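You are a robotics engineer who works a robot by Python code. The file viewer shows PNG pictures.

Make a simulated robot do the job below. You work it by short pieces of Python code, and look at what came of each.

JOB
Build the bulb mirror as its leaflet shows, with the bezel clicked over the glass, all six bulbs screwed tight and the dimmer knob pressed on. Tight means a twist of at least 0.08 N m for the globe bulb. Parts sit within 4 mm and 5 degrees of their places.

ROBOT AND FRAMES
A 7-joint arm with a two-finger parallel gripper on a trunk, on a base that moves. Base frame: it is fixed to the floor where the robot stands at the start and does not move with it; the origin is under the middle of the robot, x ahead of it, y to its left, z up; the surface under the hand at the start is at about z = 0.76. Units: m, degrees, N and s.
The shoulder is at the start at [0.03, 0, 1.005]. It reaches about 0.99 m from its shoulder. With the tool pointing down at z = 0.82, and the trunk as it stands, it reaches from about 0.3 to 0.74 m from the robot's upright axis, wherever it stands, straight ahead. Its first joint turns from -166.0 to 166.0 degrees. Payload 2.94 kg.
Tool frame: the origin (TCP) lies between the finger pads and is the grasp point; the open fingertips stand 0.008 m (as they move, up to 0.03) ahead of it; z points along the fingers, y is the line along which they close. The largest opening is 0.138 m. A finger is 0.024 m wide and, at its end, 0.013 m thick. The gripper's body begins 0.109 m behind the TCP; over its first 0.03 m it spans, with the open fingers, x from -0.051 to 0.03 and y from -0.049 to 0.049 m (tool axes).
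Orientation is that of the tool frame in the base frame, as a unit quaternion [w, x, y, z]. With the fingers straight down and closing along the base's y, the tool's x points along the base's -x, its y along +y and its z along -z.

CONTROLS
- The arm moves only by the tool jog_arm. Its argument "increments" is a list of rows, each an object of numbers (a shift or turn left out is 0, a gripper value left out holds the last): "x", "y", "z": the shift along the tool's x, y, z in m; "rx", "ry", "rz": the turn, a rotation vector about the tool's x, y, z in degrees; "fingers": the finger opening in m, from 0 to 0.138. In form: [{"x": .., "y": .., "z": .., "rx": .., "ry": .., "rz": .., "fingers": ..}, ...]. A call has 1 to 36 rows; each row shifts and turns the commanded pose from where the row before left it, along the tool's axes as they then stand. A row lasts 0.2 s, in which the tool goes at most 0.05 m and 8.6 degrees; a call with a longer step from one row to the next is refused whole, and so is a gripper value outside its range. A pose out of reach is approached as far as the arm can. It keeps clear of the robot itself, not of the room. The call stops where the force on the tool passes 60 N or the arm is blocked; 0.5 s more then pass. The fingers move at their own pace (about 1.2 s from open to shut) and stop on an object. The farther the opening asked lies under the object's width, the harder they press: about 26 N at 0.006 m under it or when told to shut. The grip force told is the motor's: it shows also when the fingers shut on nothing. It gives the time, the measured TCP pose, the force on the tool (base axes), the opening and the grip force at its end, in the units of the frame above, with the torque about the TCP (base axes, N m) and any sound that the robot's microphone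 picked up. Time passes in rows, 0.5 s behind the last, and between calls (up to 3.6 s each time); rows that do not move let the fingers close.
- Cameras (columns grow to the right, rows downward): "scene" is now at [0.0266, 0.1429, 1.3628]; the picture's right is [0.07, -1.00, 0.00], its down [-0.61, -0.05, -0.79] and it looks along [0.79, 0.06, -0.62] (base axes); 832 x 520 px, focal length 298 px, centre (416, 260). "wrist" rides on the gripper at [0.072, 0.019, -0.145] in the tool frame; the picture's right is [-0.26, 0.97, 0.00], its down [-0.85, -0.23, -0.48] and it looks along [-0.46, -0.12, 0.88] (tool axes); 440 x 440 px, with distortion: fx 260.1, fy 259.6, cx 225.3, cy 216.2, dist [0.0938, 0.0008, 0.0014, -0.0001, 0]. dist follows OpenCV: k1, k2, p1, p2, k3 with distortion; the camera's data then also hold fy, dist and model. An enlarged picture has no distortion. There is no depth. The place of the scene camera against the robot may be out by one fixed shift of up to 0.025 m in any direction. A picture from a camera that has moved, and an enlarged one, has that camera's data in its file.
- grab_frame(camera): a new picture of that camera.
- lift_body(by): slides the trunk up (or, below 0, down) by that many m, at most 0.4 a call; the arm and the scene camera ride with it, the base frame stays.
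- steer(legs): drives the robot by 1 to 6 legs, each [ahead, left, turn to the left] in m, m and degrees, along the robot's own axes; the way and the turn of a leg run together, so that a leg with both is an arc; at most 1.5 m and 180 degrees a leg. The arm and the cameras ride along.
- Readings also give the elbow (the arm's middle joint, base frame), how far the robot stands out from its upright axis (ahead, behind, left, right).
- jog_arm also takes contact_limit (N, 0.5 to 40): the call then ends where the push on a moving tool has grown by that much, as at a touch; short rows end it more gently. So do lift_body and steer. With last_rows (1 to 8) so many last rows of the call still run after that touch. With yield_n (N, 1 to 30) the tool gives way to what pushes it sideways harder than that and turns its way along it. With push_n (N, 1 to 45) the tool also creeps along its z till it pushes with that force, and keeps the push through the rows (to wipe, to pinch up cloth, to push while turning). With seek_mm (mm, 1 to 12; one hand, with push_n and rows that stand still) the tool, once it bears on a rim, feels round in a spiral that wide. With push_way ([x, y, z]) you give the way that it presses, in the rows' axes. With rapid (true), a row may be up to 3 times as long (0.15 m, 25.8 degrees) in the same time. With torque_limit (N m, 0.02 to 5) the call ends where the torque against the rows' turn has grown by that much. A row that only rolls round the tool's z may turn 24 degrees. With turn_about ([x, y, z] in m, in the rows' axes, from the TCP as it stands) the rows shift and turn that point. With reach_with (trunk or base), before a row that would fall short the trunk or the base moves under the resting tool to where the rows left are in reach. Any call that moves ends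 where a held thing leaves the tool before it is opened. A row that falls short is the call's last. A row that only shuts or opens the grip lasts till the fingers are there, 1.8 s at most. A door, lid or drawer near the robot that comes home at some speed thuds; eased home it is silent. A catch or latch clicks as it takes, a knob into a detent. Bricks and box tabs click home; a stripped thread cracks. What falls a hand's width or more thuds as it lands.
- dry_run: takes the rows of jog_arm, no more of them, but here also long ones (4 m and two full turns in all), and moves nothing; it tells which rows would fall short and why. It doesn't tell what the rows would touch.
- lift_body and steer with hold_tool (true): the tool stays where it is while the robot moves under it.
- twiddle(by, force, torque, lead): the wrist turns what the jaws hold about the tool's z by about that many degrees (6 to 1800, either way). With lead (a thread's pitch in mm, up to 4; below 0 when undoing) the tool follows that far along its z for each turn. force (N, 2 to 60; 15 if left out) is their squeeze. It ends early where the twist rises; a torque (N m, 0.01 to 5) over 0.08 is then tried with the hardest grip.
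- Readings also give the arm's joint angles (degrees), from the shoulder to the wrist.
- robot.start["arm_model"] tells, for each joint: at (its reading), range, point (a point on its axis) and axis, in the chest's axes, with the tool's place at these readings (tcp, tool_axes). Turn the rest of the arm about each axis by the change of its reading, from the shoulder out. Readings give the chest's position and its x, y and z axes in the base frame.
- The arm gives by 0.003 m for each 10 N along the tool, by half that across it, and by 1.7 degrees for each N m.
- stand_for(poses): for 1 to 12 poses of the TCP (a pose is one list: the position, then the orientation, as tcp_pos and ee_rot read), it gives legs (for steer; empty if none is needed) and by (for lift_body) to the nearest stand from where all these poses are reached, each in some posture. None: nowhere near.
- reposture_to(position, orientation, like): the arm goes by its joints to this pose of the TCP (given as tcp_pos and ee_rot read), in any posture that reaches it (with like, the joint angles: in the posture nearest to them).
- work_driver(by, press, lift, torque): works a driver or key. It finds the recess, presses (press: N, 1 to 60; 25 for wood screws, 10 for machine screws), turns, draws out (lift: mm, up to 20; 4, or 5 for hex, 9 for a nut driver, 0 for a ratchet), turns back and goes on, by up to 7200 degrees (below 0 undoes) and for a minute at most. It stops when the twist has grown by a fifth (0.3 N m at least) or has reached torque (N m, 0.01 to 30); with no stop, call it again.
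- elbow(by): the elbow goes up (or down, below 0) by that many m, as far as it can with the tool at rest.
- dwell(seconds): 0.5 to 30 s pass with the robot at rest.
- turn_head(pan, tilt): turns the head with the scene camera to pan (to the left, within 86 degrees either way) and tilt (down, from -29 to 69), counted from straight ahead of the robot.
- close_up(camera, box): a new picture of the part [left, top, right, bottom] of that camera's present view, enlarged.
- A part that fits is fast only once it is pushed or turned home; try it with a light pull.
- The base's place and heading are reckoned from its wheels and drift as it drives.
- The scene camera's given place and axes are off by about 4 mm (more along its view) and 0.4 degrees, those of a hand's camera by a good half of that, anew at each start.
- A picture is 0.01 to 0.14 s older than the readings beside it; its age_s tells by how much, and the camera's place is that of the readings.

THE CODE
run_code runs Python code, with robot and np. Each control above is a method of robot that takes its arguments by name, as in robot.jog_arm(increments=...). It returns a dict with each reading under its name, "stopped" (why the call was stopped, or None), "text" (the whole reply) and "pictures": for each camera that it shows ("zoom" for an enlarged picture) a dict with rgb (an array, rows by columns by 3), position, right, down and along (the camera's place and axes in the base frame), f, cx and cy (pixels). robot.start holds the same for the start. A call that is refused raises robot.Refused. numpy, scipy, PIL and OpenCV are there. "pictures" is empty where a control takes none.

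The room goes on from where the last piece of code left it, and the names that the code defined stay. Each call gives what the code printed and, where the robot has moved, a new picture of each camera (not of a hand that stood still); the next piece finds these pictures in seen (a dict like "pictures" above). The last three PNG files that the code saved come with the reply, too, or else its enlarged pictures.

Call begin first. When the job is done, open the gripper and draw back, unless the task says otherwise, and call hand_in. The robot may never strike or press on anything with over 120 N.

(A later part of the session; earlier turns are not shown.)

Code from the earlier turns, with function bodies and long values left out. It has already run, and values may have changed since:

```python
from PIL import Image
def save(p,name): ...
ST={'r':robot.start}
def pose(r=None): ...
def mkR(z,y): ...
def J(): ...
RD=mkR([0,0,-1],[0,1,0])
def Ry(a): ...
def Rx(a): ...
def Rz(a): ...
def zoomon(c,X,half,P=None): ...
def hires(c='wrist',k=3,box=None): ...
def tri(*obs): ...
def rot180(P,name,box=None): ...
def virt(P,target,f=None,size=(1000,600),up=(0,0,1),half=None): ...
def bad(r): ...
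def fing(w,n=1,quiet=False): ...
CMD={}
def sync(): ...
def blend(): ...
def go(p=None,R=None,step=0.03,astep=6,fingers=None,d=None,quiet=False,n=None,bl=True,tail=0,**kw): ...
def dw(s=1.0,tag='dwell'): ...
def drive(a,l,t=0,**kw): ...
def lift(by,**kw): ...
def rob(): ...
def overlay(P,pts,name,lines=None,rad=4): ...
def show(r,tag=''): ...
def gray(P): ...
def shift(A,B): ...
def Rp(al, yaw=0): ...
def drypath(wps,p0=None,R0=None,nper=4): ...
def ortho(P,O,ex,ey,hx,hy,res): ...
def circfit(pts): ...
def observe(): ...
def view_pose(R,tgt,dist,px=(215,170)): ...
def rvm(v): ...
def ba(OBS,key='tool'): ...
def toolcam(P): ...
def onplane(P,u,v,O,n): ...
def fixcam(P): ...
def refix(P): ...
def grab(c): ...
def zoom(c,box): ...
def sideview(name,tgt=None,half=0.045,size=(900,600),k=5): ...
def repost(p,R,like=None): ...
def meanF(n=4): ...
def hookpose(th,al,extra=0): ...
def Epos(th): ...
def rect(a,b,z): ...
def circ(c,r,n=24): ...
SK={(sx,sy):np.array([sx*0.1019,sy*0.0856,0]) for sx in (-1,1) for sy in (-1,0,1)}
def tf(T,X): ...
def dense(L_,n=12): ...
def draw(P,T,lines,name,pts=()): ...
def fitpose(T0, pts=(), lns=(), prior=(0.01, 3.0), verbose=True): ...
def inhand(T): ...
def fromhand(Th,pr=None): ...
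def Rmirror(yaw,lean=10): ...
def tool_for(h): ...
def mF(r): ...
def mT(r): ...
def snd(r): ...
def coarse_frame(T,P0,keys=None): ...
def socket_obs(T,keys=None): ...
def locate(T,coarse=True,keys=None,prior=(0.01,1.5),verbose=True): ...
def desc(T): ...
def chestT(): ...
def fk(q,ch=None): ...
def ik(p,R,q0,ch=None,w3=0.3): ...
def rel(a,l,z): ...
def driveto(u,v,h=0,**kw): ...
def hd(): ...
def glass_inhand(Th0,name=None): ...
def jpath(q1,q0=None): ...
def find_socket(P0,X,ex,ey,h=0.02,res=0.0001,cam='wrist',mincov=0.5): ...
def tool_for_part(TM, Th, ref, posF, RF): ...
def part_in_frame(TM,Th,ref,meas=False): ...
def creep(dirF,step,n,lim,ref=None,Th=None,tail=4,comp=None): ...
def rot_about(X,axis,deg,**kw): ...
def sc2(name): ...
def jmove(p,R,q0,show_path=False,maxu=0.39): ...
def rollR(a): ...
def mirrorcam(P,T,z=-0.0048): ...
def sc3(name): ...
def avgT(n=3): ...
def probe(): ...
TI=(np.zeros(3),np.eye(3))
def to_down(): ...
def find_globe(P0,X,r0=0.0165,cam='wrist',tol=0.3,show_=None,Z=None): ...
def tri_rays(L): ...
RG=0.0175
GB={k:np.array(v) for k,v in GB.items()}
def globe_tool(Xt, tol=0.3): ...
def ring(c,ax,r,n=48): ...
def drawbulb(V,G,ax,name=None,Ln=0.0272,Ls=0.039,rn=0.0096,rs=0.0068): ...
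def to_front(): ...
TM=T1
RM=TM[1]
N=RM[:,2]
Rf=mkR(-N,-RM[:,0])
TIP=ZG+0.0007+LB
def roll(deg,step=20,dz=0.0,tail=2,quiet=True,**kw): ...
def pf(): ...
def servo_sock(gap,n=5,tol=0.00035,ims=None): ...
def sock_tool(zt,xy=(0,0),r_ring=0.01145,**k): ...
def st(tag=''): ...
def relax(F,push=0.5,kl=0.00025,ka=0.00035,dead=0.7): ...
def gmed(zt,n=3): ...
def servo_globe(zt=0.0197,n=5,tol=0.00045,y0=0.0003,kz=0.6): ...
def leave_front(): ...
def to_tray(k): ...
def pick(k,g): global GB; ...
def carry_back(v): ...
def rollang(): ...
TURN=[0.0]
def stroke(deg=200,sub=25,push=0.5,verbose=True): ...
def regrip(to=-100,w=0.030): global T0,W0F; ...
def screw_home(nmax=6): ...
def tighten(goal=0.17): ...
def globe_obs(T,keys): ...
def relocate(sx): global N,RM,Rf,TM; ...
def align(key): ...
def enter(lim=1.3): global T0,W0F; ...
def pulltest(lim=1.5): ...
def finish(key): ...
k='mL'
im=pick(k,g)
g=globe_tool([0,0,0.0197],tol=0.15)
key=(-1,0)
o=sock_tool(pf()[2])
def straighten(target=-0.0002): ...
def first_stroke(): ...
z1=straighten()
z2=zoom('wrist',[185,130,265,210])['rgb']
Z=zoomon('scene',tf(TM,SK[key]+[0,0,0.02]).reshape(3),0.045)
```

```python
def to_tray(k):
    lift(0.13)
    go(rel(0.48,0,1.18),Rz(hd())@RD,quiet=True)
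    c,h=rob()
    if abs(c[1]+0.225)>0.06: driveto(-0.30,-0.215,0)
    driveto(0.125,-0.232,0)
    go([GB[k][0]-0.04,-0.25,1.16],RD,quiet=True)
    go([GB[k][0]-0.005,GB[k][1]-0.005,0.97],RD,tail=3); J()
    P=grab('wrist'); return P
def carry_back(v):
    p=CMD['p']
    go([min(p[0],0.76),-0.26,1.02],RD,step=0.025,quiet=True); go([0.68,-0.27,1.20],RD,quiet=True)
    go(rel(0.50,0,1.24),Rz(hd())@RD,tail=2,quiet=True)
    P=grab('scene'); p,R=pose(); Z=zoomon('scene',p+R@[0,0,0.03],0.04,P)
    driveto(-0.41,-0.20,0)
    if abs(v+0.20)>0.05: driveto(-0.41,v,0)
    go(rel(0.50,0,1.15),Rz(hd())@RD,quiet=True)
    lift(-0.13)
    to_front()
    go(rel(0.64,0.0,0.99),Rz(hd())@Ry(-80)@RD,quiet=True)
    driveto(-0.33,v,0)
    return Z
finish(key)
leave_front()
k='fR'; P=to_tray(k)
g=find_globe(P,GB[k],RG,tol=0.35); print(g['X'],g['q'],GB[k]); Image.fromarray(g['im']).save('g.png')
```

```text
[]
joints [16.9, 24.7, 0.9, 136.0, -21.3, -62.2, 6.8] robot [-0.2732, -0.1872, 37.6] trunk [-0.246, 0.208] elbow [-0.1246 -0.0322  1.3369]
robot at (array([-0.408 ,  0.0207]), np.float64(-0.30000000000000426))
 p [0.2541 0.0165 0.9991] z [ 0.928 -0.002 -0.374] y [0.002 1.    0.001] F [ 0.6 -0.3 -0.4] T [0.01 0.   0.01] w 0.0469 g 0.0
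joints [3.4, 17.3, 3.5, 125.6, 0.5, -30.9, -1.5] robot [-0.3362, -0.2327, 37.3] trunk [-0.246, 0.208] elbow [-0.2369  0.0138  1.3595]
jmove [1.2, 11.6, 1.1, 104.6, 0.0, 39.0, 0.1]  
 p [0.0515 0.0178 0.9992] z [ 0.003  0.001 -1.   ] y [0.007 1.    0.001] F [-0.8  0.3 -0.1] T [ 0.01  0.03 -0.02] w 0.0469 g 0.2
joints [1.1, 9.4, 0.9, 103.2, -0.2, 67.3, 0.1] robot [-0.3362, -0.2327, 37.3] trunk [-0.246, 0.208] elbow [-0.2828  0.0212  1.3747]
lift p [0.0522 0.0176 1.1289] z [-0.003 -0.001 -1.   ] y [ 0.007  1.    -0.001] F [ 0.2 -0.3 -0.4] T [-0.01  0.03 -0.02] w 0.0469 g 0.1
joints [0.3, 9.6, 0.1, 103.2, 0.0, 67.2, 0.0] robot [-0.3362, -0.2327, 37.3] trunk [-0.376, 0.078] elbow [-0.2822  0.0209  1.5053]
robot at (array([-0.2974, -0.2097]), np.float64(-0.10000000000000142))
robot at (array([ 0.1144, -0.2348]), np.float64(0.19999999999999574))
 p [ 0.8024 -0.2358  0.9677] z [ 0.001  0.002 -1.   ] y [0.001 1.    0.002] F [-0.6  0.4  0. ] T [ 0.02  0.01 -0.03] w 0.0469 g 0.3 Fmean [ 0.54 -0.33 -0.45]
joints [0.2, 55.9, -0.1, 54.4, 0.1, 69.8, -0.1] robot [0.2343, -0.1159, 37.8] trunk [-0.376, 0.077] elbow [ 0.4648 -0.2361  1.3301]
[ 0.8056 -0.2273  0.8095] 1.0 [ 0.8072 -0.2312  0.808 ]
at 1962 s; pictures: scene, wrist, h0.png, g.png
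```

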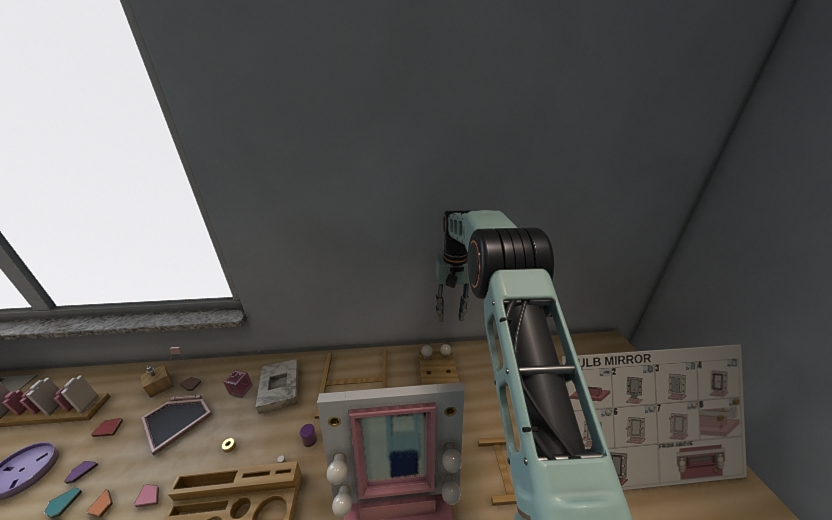

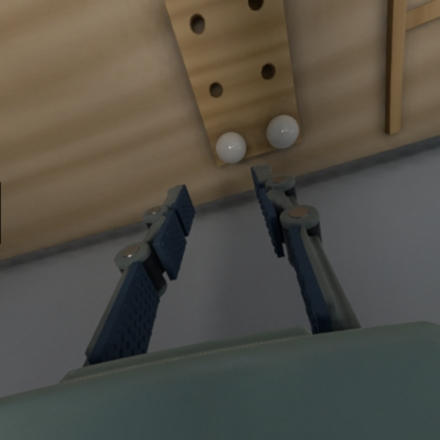

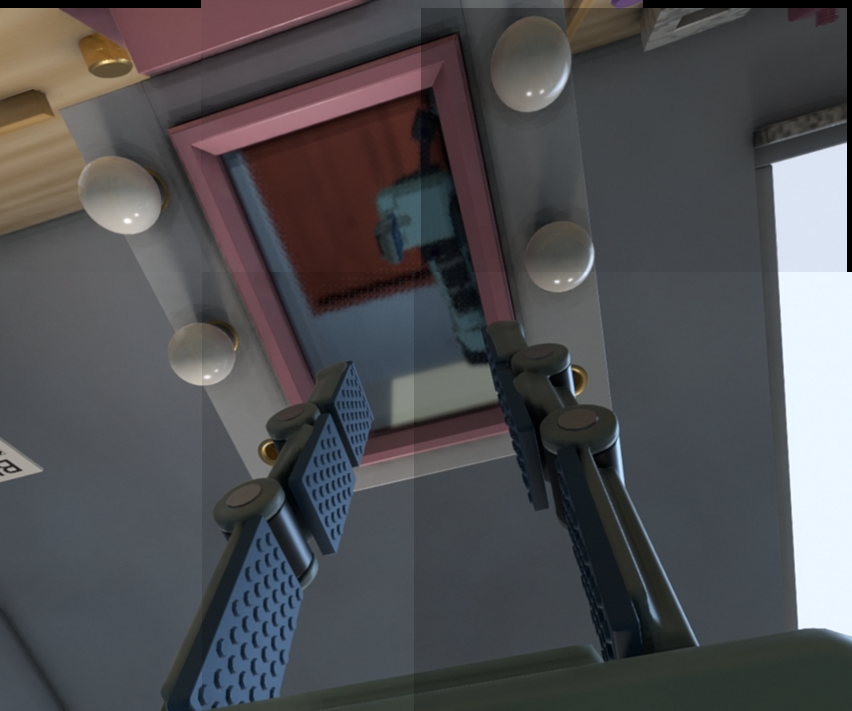

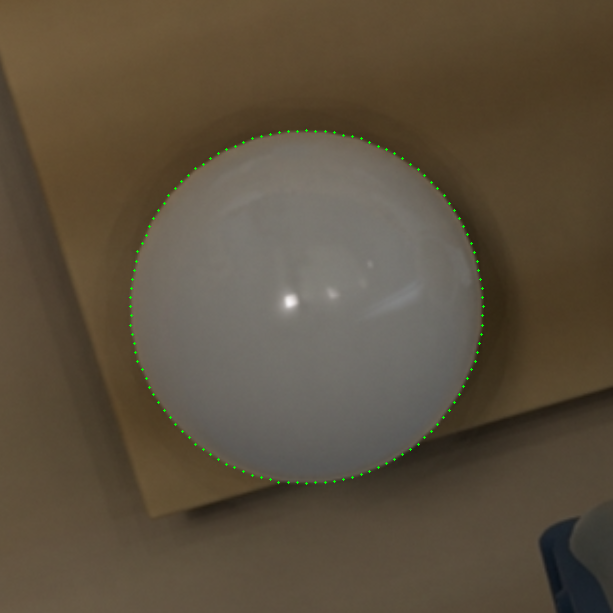

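```python
im=pick(k,g); Z=carry_back(-0.165)
g=globe_tool([0,0,0.0197],tol=0.15); print(g['X']*1000,g['q'])
Image.fromarray(np.hstack([im,g['im']])).save('g0.png')
lift(0.07)
key=(1,1); align(key); print(enter(1.2))
o=sock_tool(pf()[2]); print(o['xy']*1000,o['cov'])
Z=zoom('wrist',[185,130,265,210]); save(Z,'z.png')
```

```text
joints [-0.4, 64.4, -0.1, 54.8, 0.1, 60.8, 0.5] robot [0.2343, -0.1159, 37.8] trunk [-0.376, 0.077] elbow [ 0.4856 -0.233   1.2828]
above [ 1.4  1.3 59.1] 0.9916666666666667
 p [ 0.8038 -0.2275  0.8289] z [ 0.001  0.002 -1.   ] y [0.001 1.    0.002] F [-0.3  0.4  0.6] T [0.01 0.   0.01] w 0.0469 g 0.0 Fmean [-0.2  -0.06 -0.2 ]
  globe [-1.77  0.86  0.12] 1.0
  globe [-0.75 -0.16  0.24] 1.0
  globe [ 0.21 -0.11  0.08] 1.0
 p [ 0.8063 -0.2273  0.8281] z [ 0.001  0.002 -1.   ] y [0.001 1.    0.002] F [0.9 0.5 0.8] T [0.   0.02 0.  ] w 0.0345 g 14.0 Fmean [ 0.16 -0.11 -0.12]
held [ 0.27  0.35 19.57] 0.7833333333333333 []
 p [ 0.8057 -0.2258  0.835 ] z [ 0.001  0.002 -1.   ] y [0.001 1.    0.002] F [-0.3 -0.4  0.2] T [-0.02  0.03  0.02] w 0.0345 g 13.9 Fmean [0.09 0.08 0.11]
[]
 p [ 0.8041 -0.227   0.9046] z [ 0.001  0.002 -1.   ] y [0.001 1.    0.002] F [-0.3 -0.5 -0.5] T [ 0.02  0.04 -0.03] w 0.0345 g 13.4 Fmean [-0.09 -0.23 -0.19]
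lifted [ 0.18  0.34 19.53] 0.6833333333333333
robot at (array([-0.4075, -0.1991]), np.float64(0.0))
lift p [ 0.0944 -0.1988  1.0201] z [ 0.001  0.002 -1.   ] y [-0.002  1.     0.002] F [-0.2 -0.5 -0.2] T [-0.02  0.03  0.01] w 0.0345 g 13.8
joints [0.5, 14.7, 0.7, 93.1, -0.2, 72.3, 0.4] robot [-0.1967, -0.4051, 38.0] trunk [-0.246, 0.207] elbow [-0.2499 -0.2034  1.3665]
 p [ 0.1971 -0.1954  1.0417] z [ 0.499 -0.002 -0.867] y [-0.003  1.    -0.003] F [ 0.8  0.9 -0.4] T [ 0.02 -0.01  0.  ] w 0.0345 g 14.0
joints [0.1, 10.2, 0.7, 101.7, -1.0, 38.3, 1.3] robot [-0.1967, -0.405, 38.0] trunk [-0.246, 0.207] elbow [-0.2758 -0.2001  1.3747]
jmove [-0.6, 18.2, -0.4, 118.0, -0.3, -28.1, 0.1]  
robot at (array([-0.3328, -0.1668]), np.float64(0.3999999999999986))
[-0.7372 -0.0032 21.3247] 0.5083333333333333
lift p [ 0.309  -0.1637  1.0577] z [ 0.986  0.01  -0.169] y [-0.01   1.     0.003] F [0.4 0.1 0.7] T [-0.    0.01  0.01] w 0.0345 g 13.5
joints [0.0, 23.0, -0.3, 133.8, -0.7, -57.0, 0.6] robot [-0.1617, -0.3348, 38.0] trunk [-0.317, 0.137] elbow [-0.1288 -0.1649  1.4125]
joints [-4.0, 21.2, 1.8, 134.1, 3.8, -55.6, -2.0] robot [-0.1617, -0.3349, 38.0] trunk [-0.317, 0.137] elbow [-0.1394 -0.1549  1.417 ]
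coarse [-0.005 -0.001  0.   ]
  globe (1, 0) [101.2   0.2  30.5] 1.0
  globe (1, -1) [100.4 -84.5  31.8] 0.98
  globe (1, 0) [100.4   0.5  31.3] 0.96
  globe (-1, 0) [-101.7    0.5   31. ] 0.91
2 7 obs
fit: rms 2.17 shift mm [-0.6  0.6  0.6] +- [0.2 0.1 0.1] rot [ 0.07  0.28 -0.14] +- [0.04 0.17 0.18]
origin [ 0.4483 -0.0763  0.945 ] yaw 2.57 lean 9.76 roll -0.14
joints [3.1, 28.0, -1.6, 126.7, -8.2, -55.5, 4.5] robot [-0.1618, -0.3349, 38.0] trunk [-0.317, 0.137] elbow [-0.1042 -0.1771  1.3971]
far [1.32 1.6 ] 11.43 0.9166666666666666
joints [-19.4, 30.5, -26.9, 126.8, -9.8, -56.9, -82.4] robot [-0.1618, -0.3349, 38.0] trunk [-0.317, 0.137] elbow [-0.1001 -0.1113  1.3912]
  gap 50.0 off [-1.33  0.95] free [-1.35  1.25] 11.49 0.86
  gap 50.0 off [-1.38  1.  ] free [-1.4   1.29] 11.49 0.86
  gap 22.0 off [-1.7   0.08] free [-1.81  0.34] 11.54 0.58
  gap 22.0 off [-0.56  0.34] free [-0.67  0.6 ] 11.55 0.61
  gap 22.0 off [-0.35 -0.82] free [-0.47 -0.56] 11.55 0.61
  gap 8.0 off [-0.36 -0.64] free [-0.58 -0.41] 11.63 0.47
  gap 8.0 off [-0.34 -0.55] free [-0.54 -0.31] 11.62 0.5
  gap 8.0 off [ 0.26 -0.22] free [0.06 0.02] 11.61 0.53
[99.1 85.2  4.3] [0.1 0.1 0.2] [ 0.02  0.01 -0.01] []
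[99.1 85.2  3.6] [0.2 0.2 0.2] [0.01 0.01 0.  ] []
[99.1 85.2  2.9] [-0.  -0.   0.1] [ 0.01 -0.01 -0.01] []
[99.1 85.2  2.2] [ 0.1 -0.2  0.2] [-0.01  0.    0.04] []
[99.1 85.2  1.5] [0.8 0.  0.3] [-0.05 -0.04 -0.01] []
[99.1 85.2  0.8] [ 0.9 -0.5  1.3] [-0.03 -0.06  0.02] []
True
[0.5083 0.9045] 0.4444444444444444
at 2018 s; pictures: scene, wrist, g0.png, g.png, z.png
```

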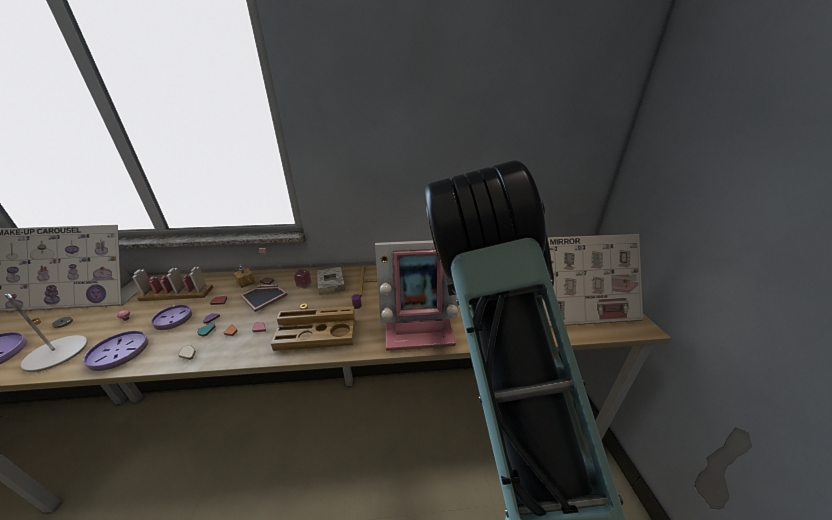

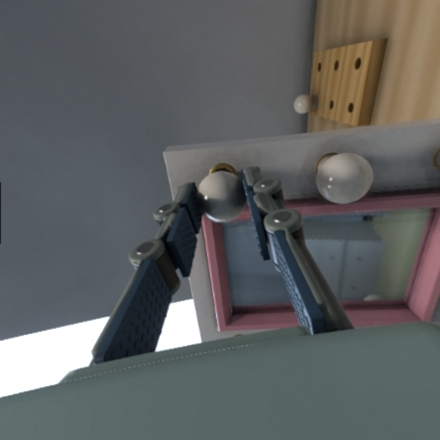

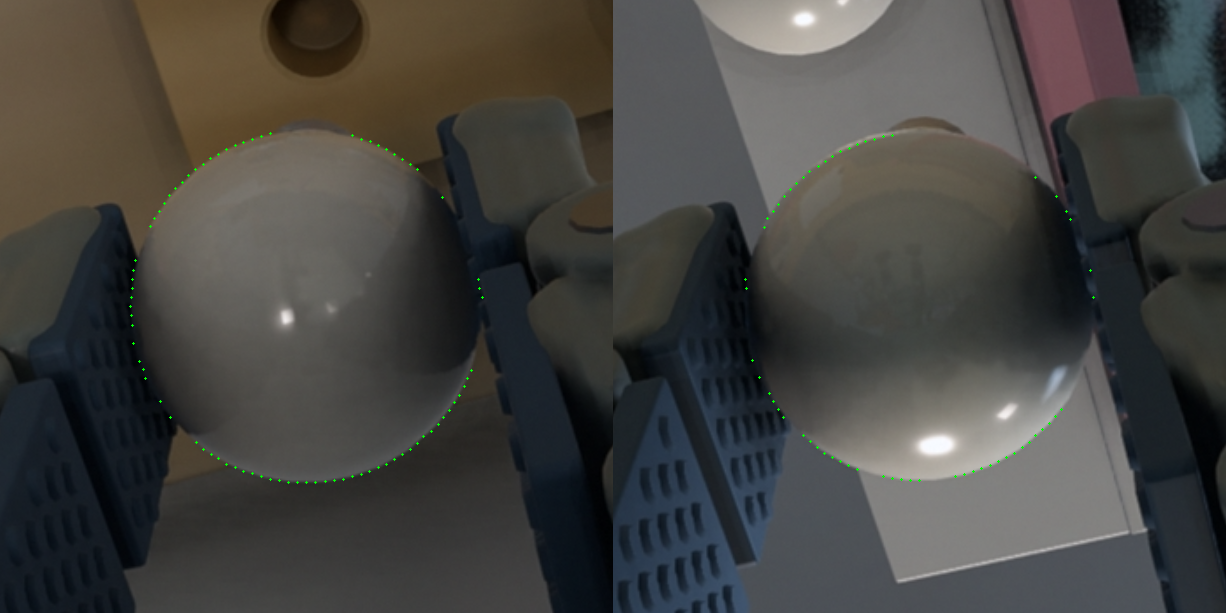

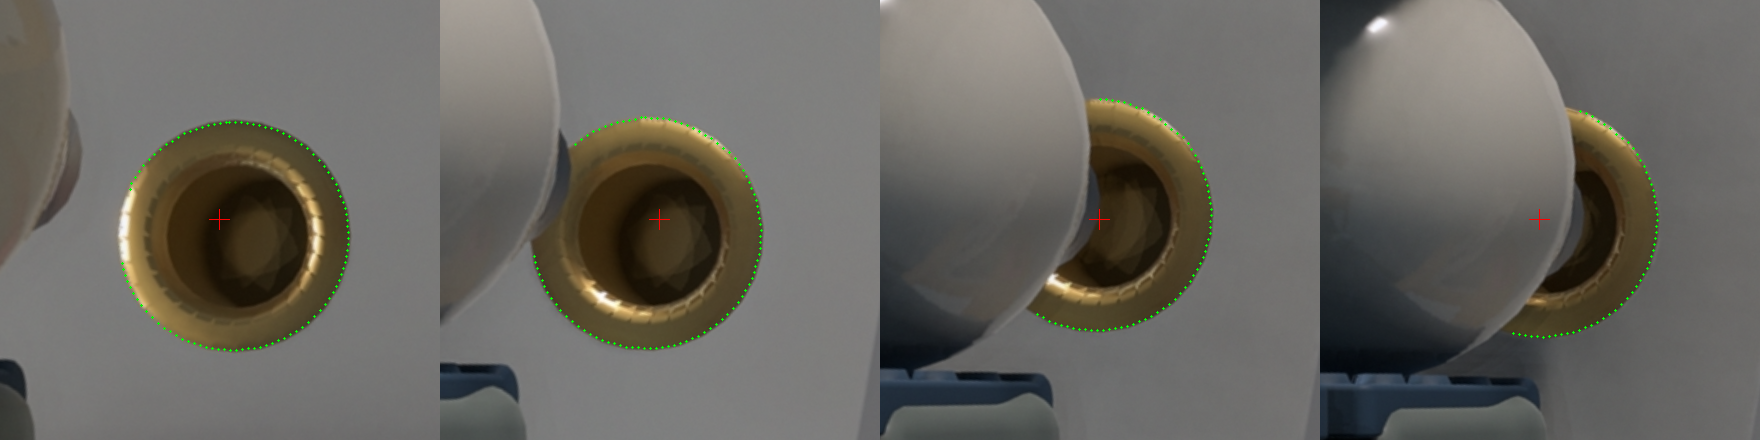

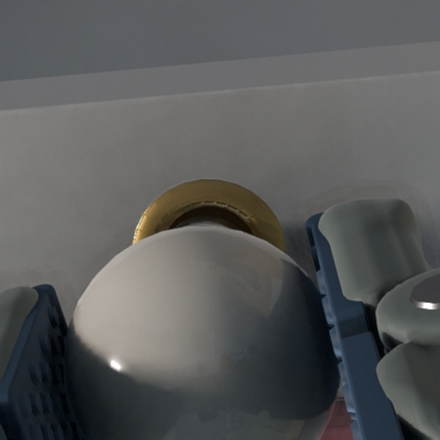

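```python
def enter2(lim=1.3,n=14):
    for i in range(n):
        go(CMD['p']-N*0.0006,step=0.0003,tail=2,bl=False,quiet=True); F,T=probe()
        o=sock_tool(pf()[2]); print((part_in_frame(TM,TI,[0,0,TIP])*1000).round(1),F.round(1),'ring',(o['xy']*1000).round(2),snd(ST['r']))
        lat=np.linalg.norm(F[:2])
        if lat>0.55:
            go(CMD['p']+RM@np.r_[F[:2]/lat*0.0005,0.0003 if F[2]>lim else 0],step=0.001,tail=2,bl=False,quiet=True)
            if F[2]>3: return True
        elif F[2]>lim: return True
    return False
go(CMD['p']+RM@[0.0009,-0.0005,0.0004],step=0.001,tail=2,bl=False,quiet=True); st()
print(enter2())
Z=zoom('wrist',[185,130,265,210]); save(Z,'z.png')
```

```text
[100.   84.7   1.2] F [ 0.2 -0.3  0. ] T [ 0.002 -0.019  0.003] j7 -79.9 w 0.0345 []
[100.   84.7   0.6] [ 0.3 -0.   0.1] ring [0.56 0.19] []
[100.   84.7   0. ] [ 0.1 -0.2 -0.1] ring [0.33 0.25] []
[100.   84.7  -0.6] [ 0.1 -0.1  0. ] ring [0.11 0.33] []
[100.   84.7  -1.2] [-0.2 -0.1  0.2] ring [0.29 0.39] []
[100.   84.7  -1.8] [ 1.6 -0.5 -0.4] ring [-1.03  0.07] []
[100.5  84.5  -2.4] [0.7 2.4 0.4] ring [-0.85  0.1 ] []
[100.7  85.   -3. ] [-0.1  0.4  0.6] ring [-0.7   0.19] []
[100.7  85.   -3.6] [-0.1 -0.6  1.9] ring [-0.54  0.25] []
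[100.6  84.5  -3.9] [0.  1.8 2.4] ring [-0.46  0.29] []
[100.6  85.   -4.2] [-0.  -0.6  2.2] ring [-0.36  0.36] []
[100.6  84.5  -4.5] [-0.2  0.7  2.9] ring [-0.29  0.38] []
[100.5  85.   -4.8] [-0.4  0.5  2.8] ring [-0.22  0.42] []
[100.2  85.4  -5.1] [ 0.8 -1.2  4. ] ring [-0.16  0.47] []
True
at 2057 s; pictures: scene, wrist, z.png
```

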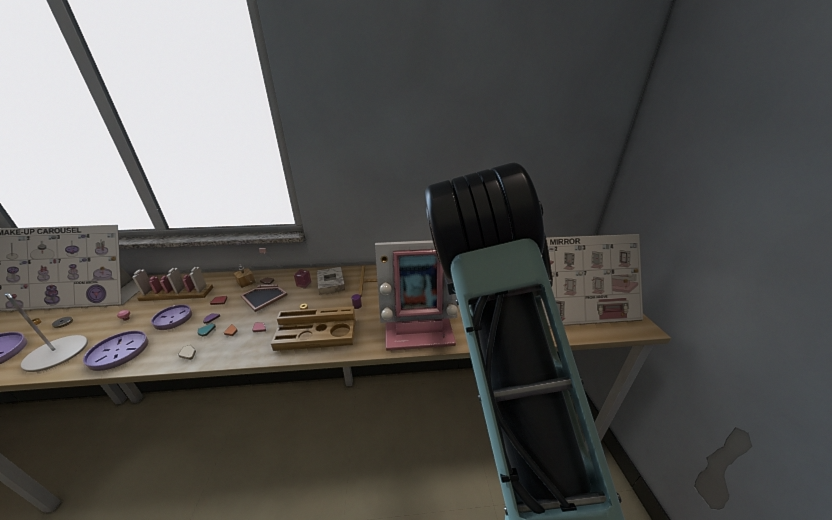

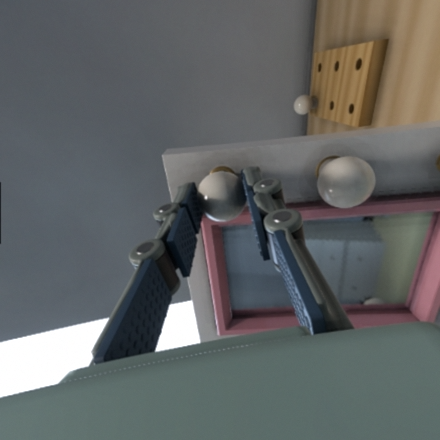

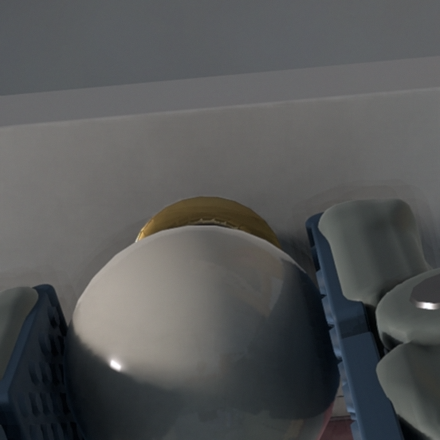

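```python
z=pf()[2]-TIP
go(CMD['p']+N*(-0.0032-z),step=0.0006,tail=2,bl=False,quiet=True); st()
def first_stroke():
    TURN[0]=0
    for i in range(2): F,T=probe(); relax(F*[1,1,0],push=0)
    F,T=probe()
    if F[2]<0.7: creep([0,0,-1],0.0004,5,0.8,ref=[0,0,TIP],Th=TI)
    stroke(200,push=0.8); ok=pulltest(); print('holds',ok); J(); return ok
ok=first_stroke()
save(zoom('wrist',[185,130,265,210]),'z.png')
```

```text
[100.5  85.   -3.2] F [ 0.1 -0.7  1.3] T [-0.035  0.014 -0.01 ] j7 -79.7 w 0.0345 []
25: Z-3.4 F[ 2.4 -0.4  0.2] T-0.01 
50: Z-3.6 F[ 0.5 -0.1  0.2] T-0.01 
75: Z-3.8 F[-3.2 -0.1  1.3] T0.03 
100: Z-4.0 F[-2.2  0.2 -0.2] T0.02 
125: Z-4.5 F[-2.7 -0.4  1.5] T0.01 
150: Z-4.5 F[ 1.5 -0.1  2.2] T0.02 
175: Z-4.2 F[0.2 0.2 0.7] T0.00 
200: Z-4.4 F[2.5 0.  0.4] T-0.01 
pull [100.   85.   -3.8] F [0.1 0.3 0. ] T [-0.036 -0.015  0.038] j7 76.2 w 0.0345 []
pull [100.   85.   -3.2] F [ 0.3  0.  -0.5] T [ 0.031 -0.024  0.014] j7 76.2 w 0.0345 []
pull [100.   85.   -2.6] F [ 0.6  0.  -0.4] T [ 0.012 -0.022  0.042] j7 76.2 w 0.0345 []
pull [100.  85.  -2.] F [ 0.4 -0.3 -0.9] T [ 0.121 -0.027  0.01 ] j7 76.3 w 0.0345 []
pull [100.   85.   -1.4] F [ 0.4  0.1 -0.4] T [ 0.082 -0.028 -0.001] j7 76.3 w 0.0345 []
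pull [100.   85.   -0.8] F [ 0.1 -2.5 -1.7] T [ 0.137 -0.03   0.011] j7 76.3 w 0.0345 []
pull [100.   84.4  -0.2] F [ 0.3 -0.2 -1.3] T [ 0.192 -0.033 -0.014] j7 76.4 w 0.0345 []
pull [100.   84.4   0.4] F [-1.9 -0.  -1. ] T [0.224 0.008 0.007] j7 76.5 w 0.0345 []
pull [99.6 84.4  1. ] F [-0.2 -0.  -1.1] T [ 0.222 -0.046  0.027] j7 76.4 w 0.0345 []
back [99.6 84.4 -4.4] F [0.3 2.5 1.2] T [-0.108  0.022 -0.   ] j7 76.2 w 0.0345 []
holds False
joints [33.2, 42.2, 37.4, 113.4, -1.4, -47.9, 76.3] robot [-0.1617, -0.3348, 38.0] trunk [-0.317, 0.137] elbow [-0.0705 -0.2937  1.3447]
at 2114 s; pictures: scene, wrist, z.png
```

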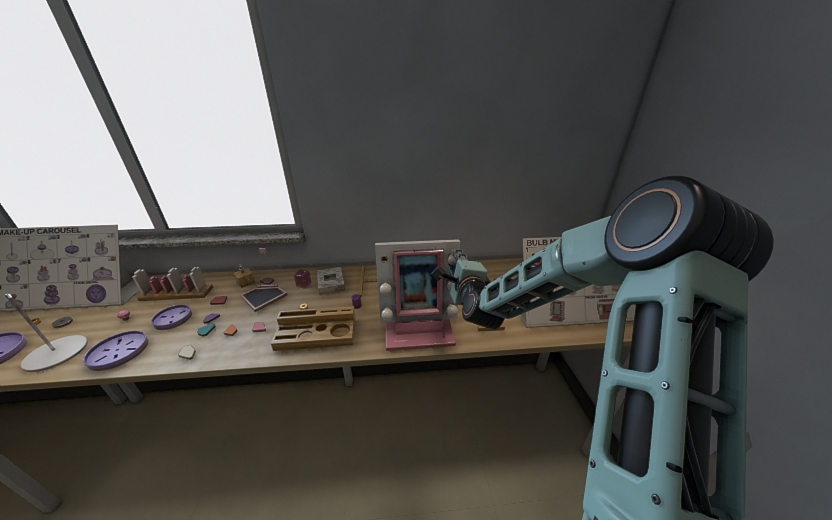

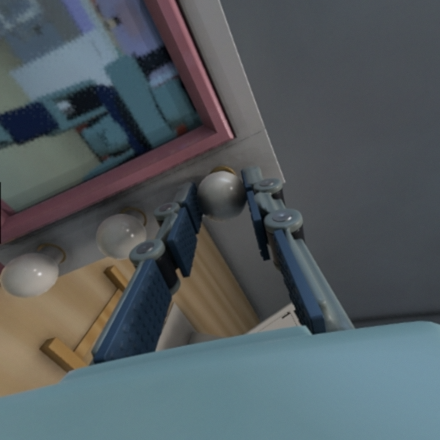

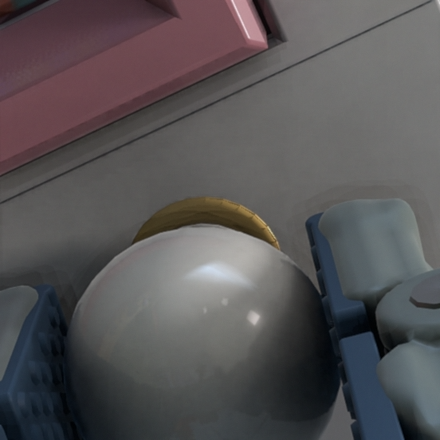

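```python
F,T=probe(); relax(F,push=0); F,T=st()
def followtest(d=0.004):
    A=zoom('wrist',[185,130,265,210]); oa=sock_tool(TIP-0.004)
    go(CMD['p']+N*d,step=0.0007,tail=3,bl=False,quiet=True); F,T=st('pulled')
    B=zoom('wrist',[185,130,265,210]); ob_=sock_tool(TIP-0.004)
    go(CMD['p']-N*d,step=0.0007,tail=3,bl=False,quiet=True); F2,T2=st('back'); relax(F2,push=0)
    dx=(ob_['xy']-oa['xy'])[0]; print('ring shift mm',round(dx*1000,2),'(free would be',round(d*0.37*1000,2),')')
    Image.fromarray(np.hstack([A['rgb'],B['rgb']]).astype(np.uint8)).save('z.png')
    return dx<0.4*d*0.37 and F[2]<-0.5
ok=followtest(); print(ok)
```

```text
[99.6 85.  -3.9] F [ 0.3 -0.4  0.5] T [-0.174  0.018  0.   ] j7 76.3 w 0.0345 []
pulled [99.6 85.   0.1] F [ 0.5 -3.1 -1.6] T [ 0.116 -0.026 -0.016] j7 76.4 w 0.0341 []
back [99.6 85.  -3.9] F [-0.   0.   0.6] T [-0.204  0.011  0.004] j7 76.3 w 0.0341 []
ring shift mm -0.08 (free would be 1.48 )
True
at 2124 s; pictures: scene, wrist, z.png
```

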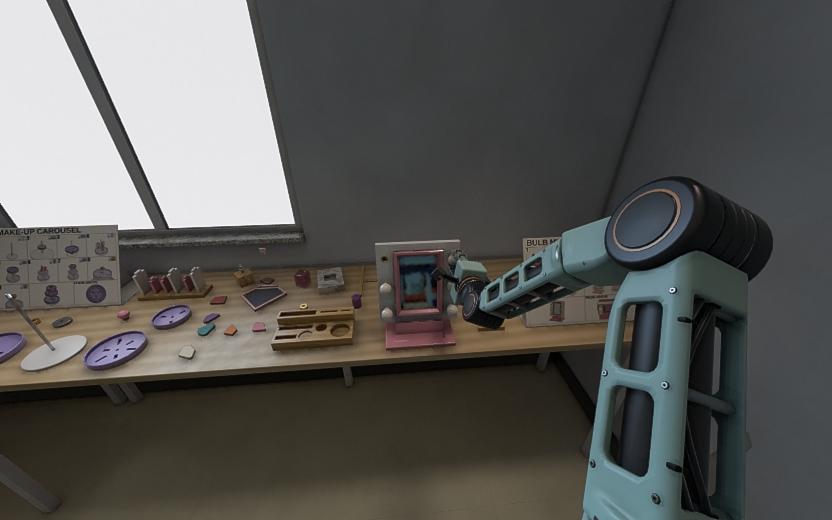

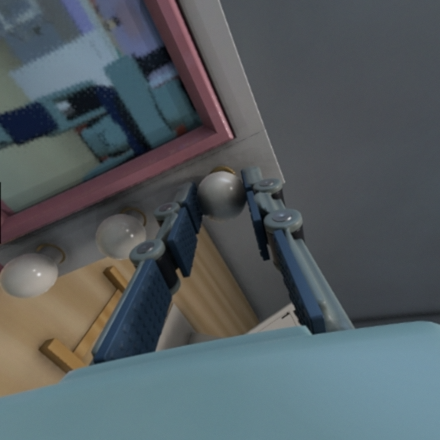

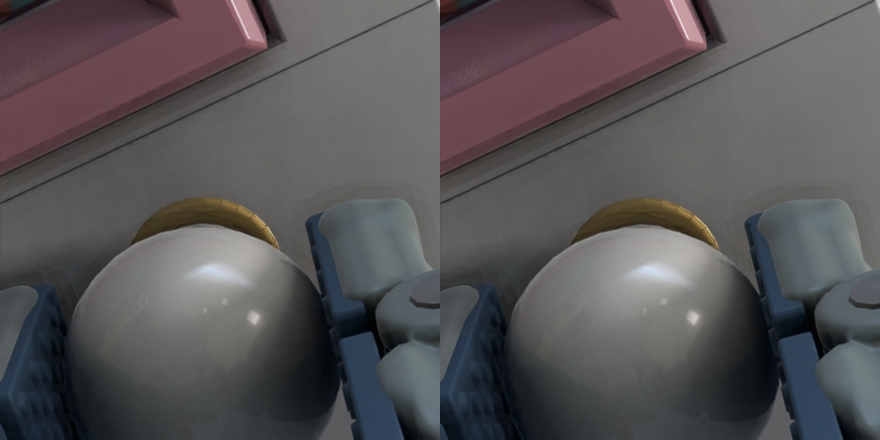

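```python
print('seated',screw_home(),TURN)
tighten()
Z=zoomon('scene',tf(TM,SK[key]+[0,0,0.02]).reshape(3),0.045); save(Z,'z.png')
```

```text
globe [ 0.52  0.   -0.3 ] 0.66
400: Z-5.5 F[-0.5  0.   0.3] T-0.03 
  globe [ 0.98  0.38 -0.06] 0.69
  globe [ 0.33 -0.77 -0.29] 0.66
  globe [ 0.14  0.18 -0.14] 0.68
600: Z-6.8 F[1.7 0.  0.5] T-0.02 
  globe [1.65 0.81 0.48] 0.68
  globe [ 0.36 -0.22 -0.02] 0.68
800: Z-8.6 F[-0.7 -0.4  1.2] T-0.06 
  globe [ 1.34  0.4  -0.67] 0.68
  globe [ 0.25 -0.09  0.55] 0.68
825: Z-8.5 F[ 0.1 -0.3  2.2] T-0.01 
850: Z-8.1 F[-0.4  0.1 -0.1] T-0.03 
875: Z-8.3 F[ 0.2 -0.2  0.2] T-0.04 
900: Z-8.5 F[-2.2 -1.   0.5] T0.08 
seated True [900]
  globe [0.57 0.08 0.33] 0.56
tighten [np.float64(0.138), np.float64(0.223), ('avg', np.float64(0.204))] grip 15.6 Z -8.2
[]
at 2260 s; pictures: scene, wrist, z.png
```

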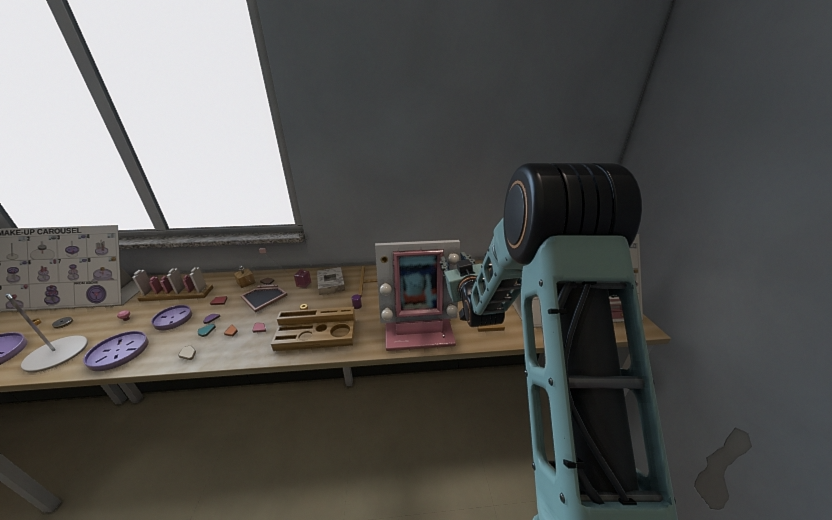

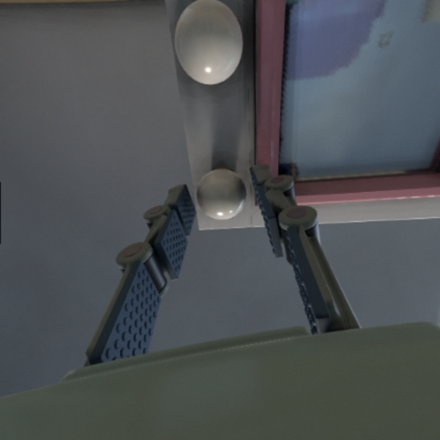

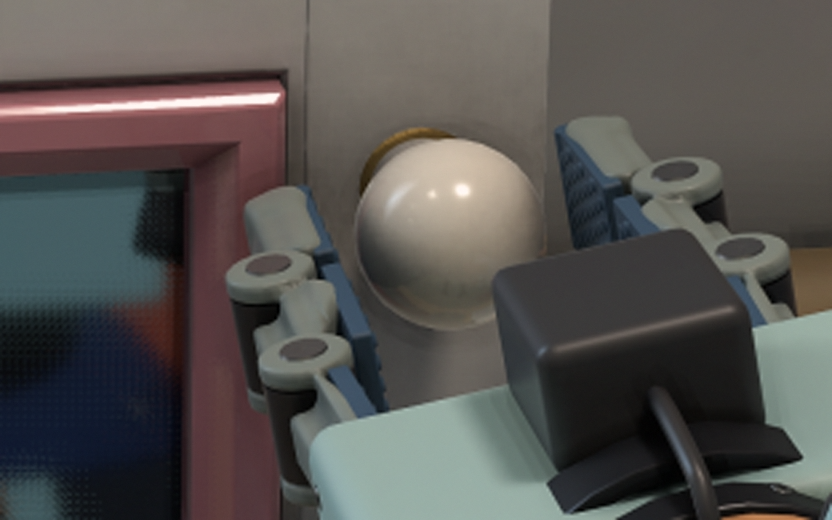

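```python
finish(key)
go(tf(TM,[0.03,0.05,0.17]).reshape(3),Rf,quiet=True); lift(-0.07)
leave_front()
k='fL'; P=to_tray(k)
g=find_globe(P,GB[k],RG,tol=0.35); print(g['X'],g['q'],GB[k]); Image.fromarray(g['im']).save('g.png')
```

```text
[]
joints [-1.5, 37.7, 6.0, 135.5, 4.9, -73.8, -4.3] robot [-0.1618, -0.3349, 38.0] trunk [-0.317, 0.137] elbow [-0.0546 -0.1547  1.3616]
lift p [ 0.2898 -0.1142  0.9541] z [ 0.985  0.042 -0.168] y [-0.042  0.999  0.001] F [-0.2  0.1 -1. ] T [-0.   -0.04 -0.02] w 0.0458 g 0.1
joints [-0.4, 28.7, 7.5, 136.2, 5.9, -65.4, -5.2] robot [-0.1617, -0.3349, 38.0] trunk [-0.247, 0.207] elbow [-0.0976 -0.1601  1.3269]
robot at (array([-0.4056, -0.1653]), np.float64(0.29999999999999716))
 p [ 0.2524 -0.161   0.9997] z [ 0.927  0.005 -0.375] y [-0.006  1.    -0.002] F [-0.6 -0.   0.7] T [ 0.   -0.01 -0.04] w 0.0462 g 0.1
joints [4.7, 17.5, 5.7, 125.6, 2.2, -31.0, -3.3] robot [-0.2208, -0.3788, 37.9] trunk [-0.248, 0.206] elbow [-0.2387 -0.174   1.3587]
jmove [-2.3, 12.1, -2.3, 104.7, 1.0, 38.3, -0.7]  
 p [ 0.0538 -0.1619  1.0009] z [ 0.004  0.001 -1.   ] y [-0.008  1.     0.001] F [0.1 0.2 0.2] T [-0.02  0.    0.01] w 0.0462 g 0.0
joints [-2.5, 9.7, -2.2, 103.1, 0.3, 67.0, 0.0] robot [-0.2208, -0.3788, 37.9] trunk [-0.248, 0.206] elbow [-0.2811 -0.1666  1.3777]
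lift p [ 0.0545 -0.1623  1.1305] z [ 0.003 -0.003 -1.   ] y [-0.006  1.    -0.003] F [0.1 0.1 0.1] T [ 0.01 -0.01  0.  ] w 0.0462 g 0.0
joints [0.0, 9.8, 0.5, 102.8, -0.2, 67.4, 0.4] robot [-0.2208, -0.3787, 37.9] trunk [-0.378, 0.076] elbow [-0.2788 -0.1661  1.5049]
robot at (array([ 0.1034, -0.2298]), np.float64(0.6000000000000014))
 p [ 0.802  -0.1718  0.9723] z [ 0.  0. -1.] y [-0.002  1.     0.   ] F [-0.2  0.5 -0.3] T [ 0.03  0.   -0.01] w 0.0466 g 0.1 Fmean [ 0.44 -0.02 -0.27]
joints [-4.4, 58.5, -0.1, 48.8, 0.0, 72.7, 5.1] robot [0.2226, -0.1188, 38.2] trunk [-0.376, 0.077] elbow [ 0.4571 -0.1981  1.3132]
[ 0.8033 -0.1609  0.8083] 1.0 [ 0.8056 -0.1676  0.808 ]
at 2284 s; pictures: scene, wrist, h0.png, g.png
```

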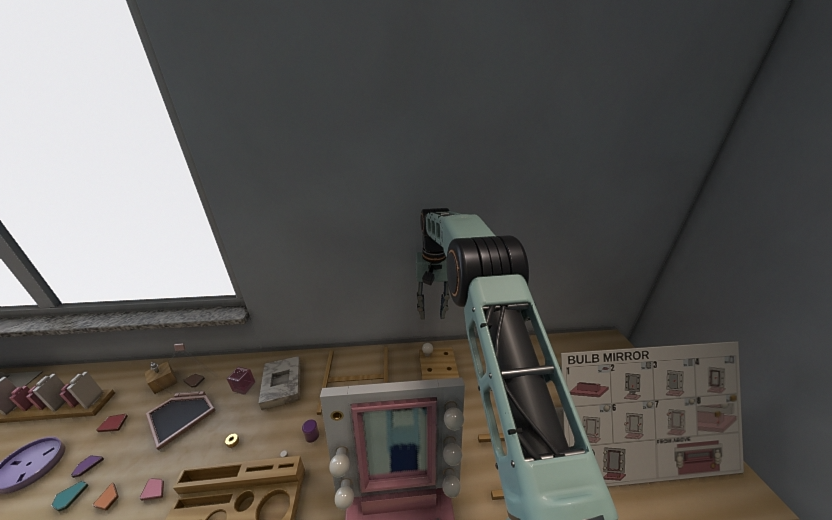

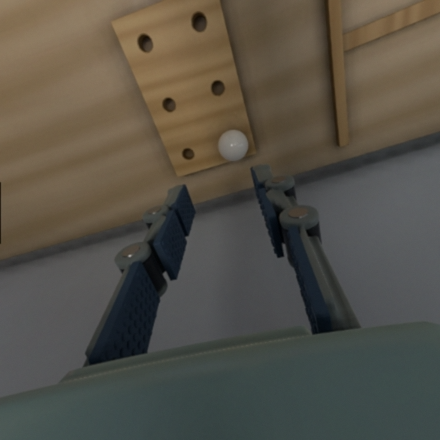

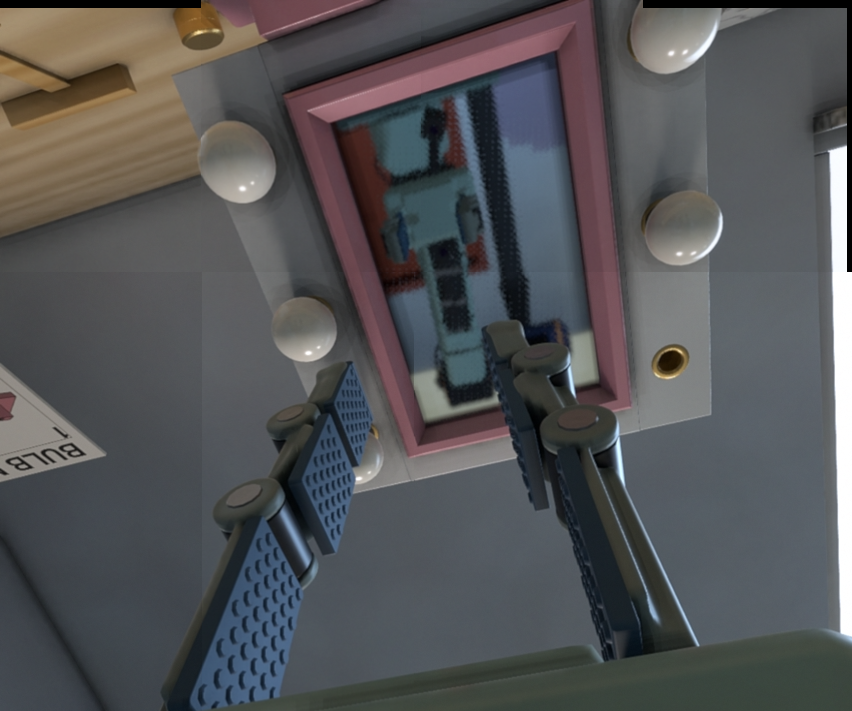

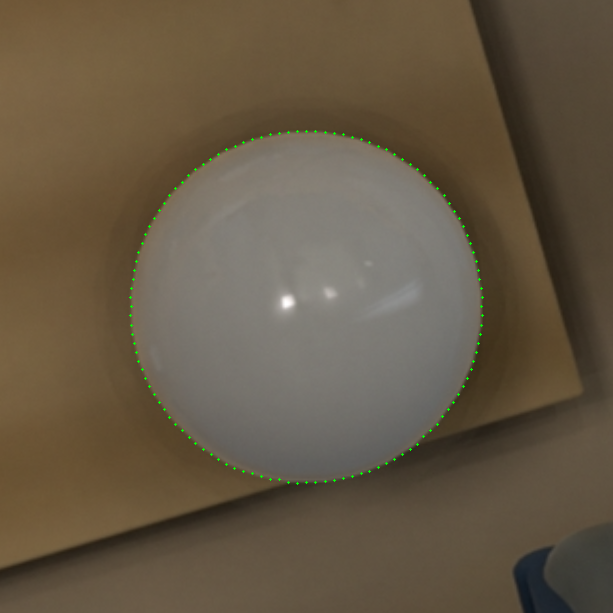

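```python
im=pick(k,g); Z=carry_back(0.03)
g=globe_tool([0,0,0.0197],tol=0.15); print(g['X']*1000,g['q'])
Image.fromarray(np.hstack([im,g['im']])).save('g0.png')
lift(0.07)
key=(-1,1); align(key)
Z=zoom('wrist',[185,130,265,210]); save(Z,'z.png')
```

```text
joints [-5.4, 66.9, -0.1, 49.5, 0.0, 63.6, 6.1] robot [0.2226, -0.1188, 38.2] trunk [-0.376, 0.077] elbow [ 0.4811 -0.1987  1.2643]
above [ 1.2 -0.5 59.9] 1.0
 p [ 0.8013 -0.1607  0.8284] z [ 0.  0. -1.] y [-0.002  1.     0.   ] F [ 0.1 -0.3  0.2] T [-0.02  0.01  0.  ] w 0.0466 g 0.0 Fmean [-0.06  0.26  0.24]
  globe [-1.11  0.17 -0.05] 1.0
  globe [ 0.9   0.2  -0.57] 1.0
  globe [ 0.61  0.23 -0.72] 1.0
  globe [-0.14  0.26  0.13] 1.0
 p [ 0.8031 -0.1601  0.8282] z [ 0.  0. -1.] y [-0.002  1.     0.   ] F [ 0.6  0.2 -0.1] T [-0.   -0.02 -0.01] w 0.0343 g 12.7 Fmean [-0.09 -0.13  0.29]
held [-0.05  0.35 19.64] 0.7694444444444445 []
 p [ 0.8015 -0.1598  0.834 ] z [ 0.  0. -1.] y [-0.002  1.     0.   ] F [ 0.   0.5 -0.8] T [ 0.01  0.01 -0.05] w 0.0343 g 12.0 Fmean [ 0.02  0.12 -0.49]
[]
 p [ 0.8014 -0.1614  0.9048] z [ 0.  0. -1.] y [-0.002  1.     0.   ] F [ 0.1  0.6 -0.4] T [ 0.03 -0.04 -0.02] w 0.0343 g 12.7 Fmean [-0.33 -0.28  0.1 ]
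lifted [-0.25  0.29 19.85] 0.6416666666666667
robot at (array([-0.4   , -0.2033]), np.float64(0.7999999999999972))
robot at (array([-0.4131,  0.027 ]), np.float64(1.1000000000000014))
lift p [0.0863 0.0364 1.0207] z [-0.001 -0.004 -1.   ] y [-0.021  1.    -0.004] F [ 0.5 -0.9 -0.8] T [-0.02 -0.02  0.  ] w 0.0343 g 12.9
joints [0.3, 14.8, 0.6, 92.7, -0.3, 72.7, 0.1] robot [-0.3434, -0.231, 38.7] trunk [-0.246, 0.207] elbow [-0.2549  0.0289  1.366 ]
 p [0.1873 0.037  1.0407] z [ 0.501  0.014 -0.865] y [-0.022  1.     0.004] F [ 0.5 -0.6  0.1] T [-0.04 -0.02  0.01] w 0.0343 g 12.6
joints [0.6, 9.7, 0.6, 102.4, 0.3, 37.8, -0.5] robot [-0.3434, -0.231, 38.7] trunk [-0.246, 0.207] elbow [-0.2856  0.0304  1.3761]
jmove [-2.3, 17.8, -2.5, 118.5, -0.4, -28.1, 0.9]  
robot at (array([-0.3314,  0.0298]), np.float64(-0.10000000000000142))
[-0.6646  0.0451 20.7532] 0.5583333333333333
lift p [0.307  0.0292 1.0588] z [ 0.986  0.004 -0.169] y [-0.005  1.    -0.003] F [0.4 0.7 0.5] T [-0.01  0.01  0.  ] w 0.0343 g 12.8
joints [0.3, 22.8, 0.1, 134.2, -0.5, -57.2, 0.0] robot [-0.2805, -0.1783, 37.5] trunk [-0.317, 0.137] elbow [-0.1284  0.0282  1.4147]
joints [11.9, 22.3, -4.1, 133.0, -21.6, -57.3, 10.6] robot [-0.2805, -0.1783, 37.5] trunk [-0.317, 0.137] elbow [-0.1393 -0.0087  1.416 ]
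coarse [-0.003  0.     0.   ]
  globe (1, 0) [101.9  -0.   30.3] 0.85
  globe (1, 1) [101.5  85.1  30.1] 0.87
  globe (1, -1) [102.2 -85.   30.3] 0.82
  globe (-1, -1) [-99.9 -85.7  32.6] 0.94
  globe (1, 0) [101.9   0.   30. ] 0.91
  globe (-1, 0) [-100.2   -0.7   32.5] 0.82
1 8 obs
fit: rms 1.22 shift mm [-0.6 -0.9  0. ] +- [0.2 0.1 0.1] rot [ 0.02 -0.03  1.08] +- [0.04 0.15 0.18]
origin [ 0.4476 -0.0739  0.9447] yaw 3.65 lean 9.72 roll -0.15
joints [4.7, 26.7, 0.4, 129.1, -9.7, -56.3, 4.0] robot [-0.2805, -0.1783, 37.5] trunk [-0.317, 0.137] elbow [-0.1084  0.014   1.4011]
far [0.41 1.28] 11.42 0.9722222222222222
joints [-17.1, 28.9, -23.8, 128.9, -10.9, -58.0, -84.1] robot [-0.2805, -0.1783, 37.5] trunk [-0.317, 0.137] elbow [-0.1043  0.077   1.3971]
  gap 50.0 off [-0.39  0.49] free [-0.42  0.78] 11.52 0.89
  gap 50.0 off [-0.4   0.58] free [-0.42  0.88] 11.52 0.89
  gap 22.0 off [ 0.19 -0.32] free [-0.01 -0.08] 11.62 0.64
  gap 22.0 off [ 0.22 -0.21] free [0.04 0.03] 11.61 0.64
  gap 8.0 off [-0.06 -0.19] free [-0.38 -0.  ] 11.72 0.5
at 2329 s; pictures: scene, wrist, g0.png, g.png, z.png
```

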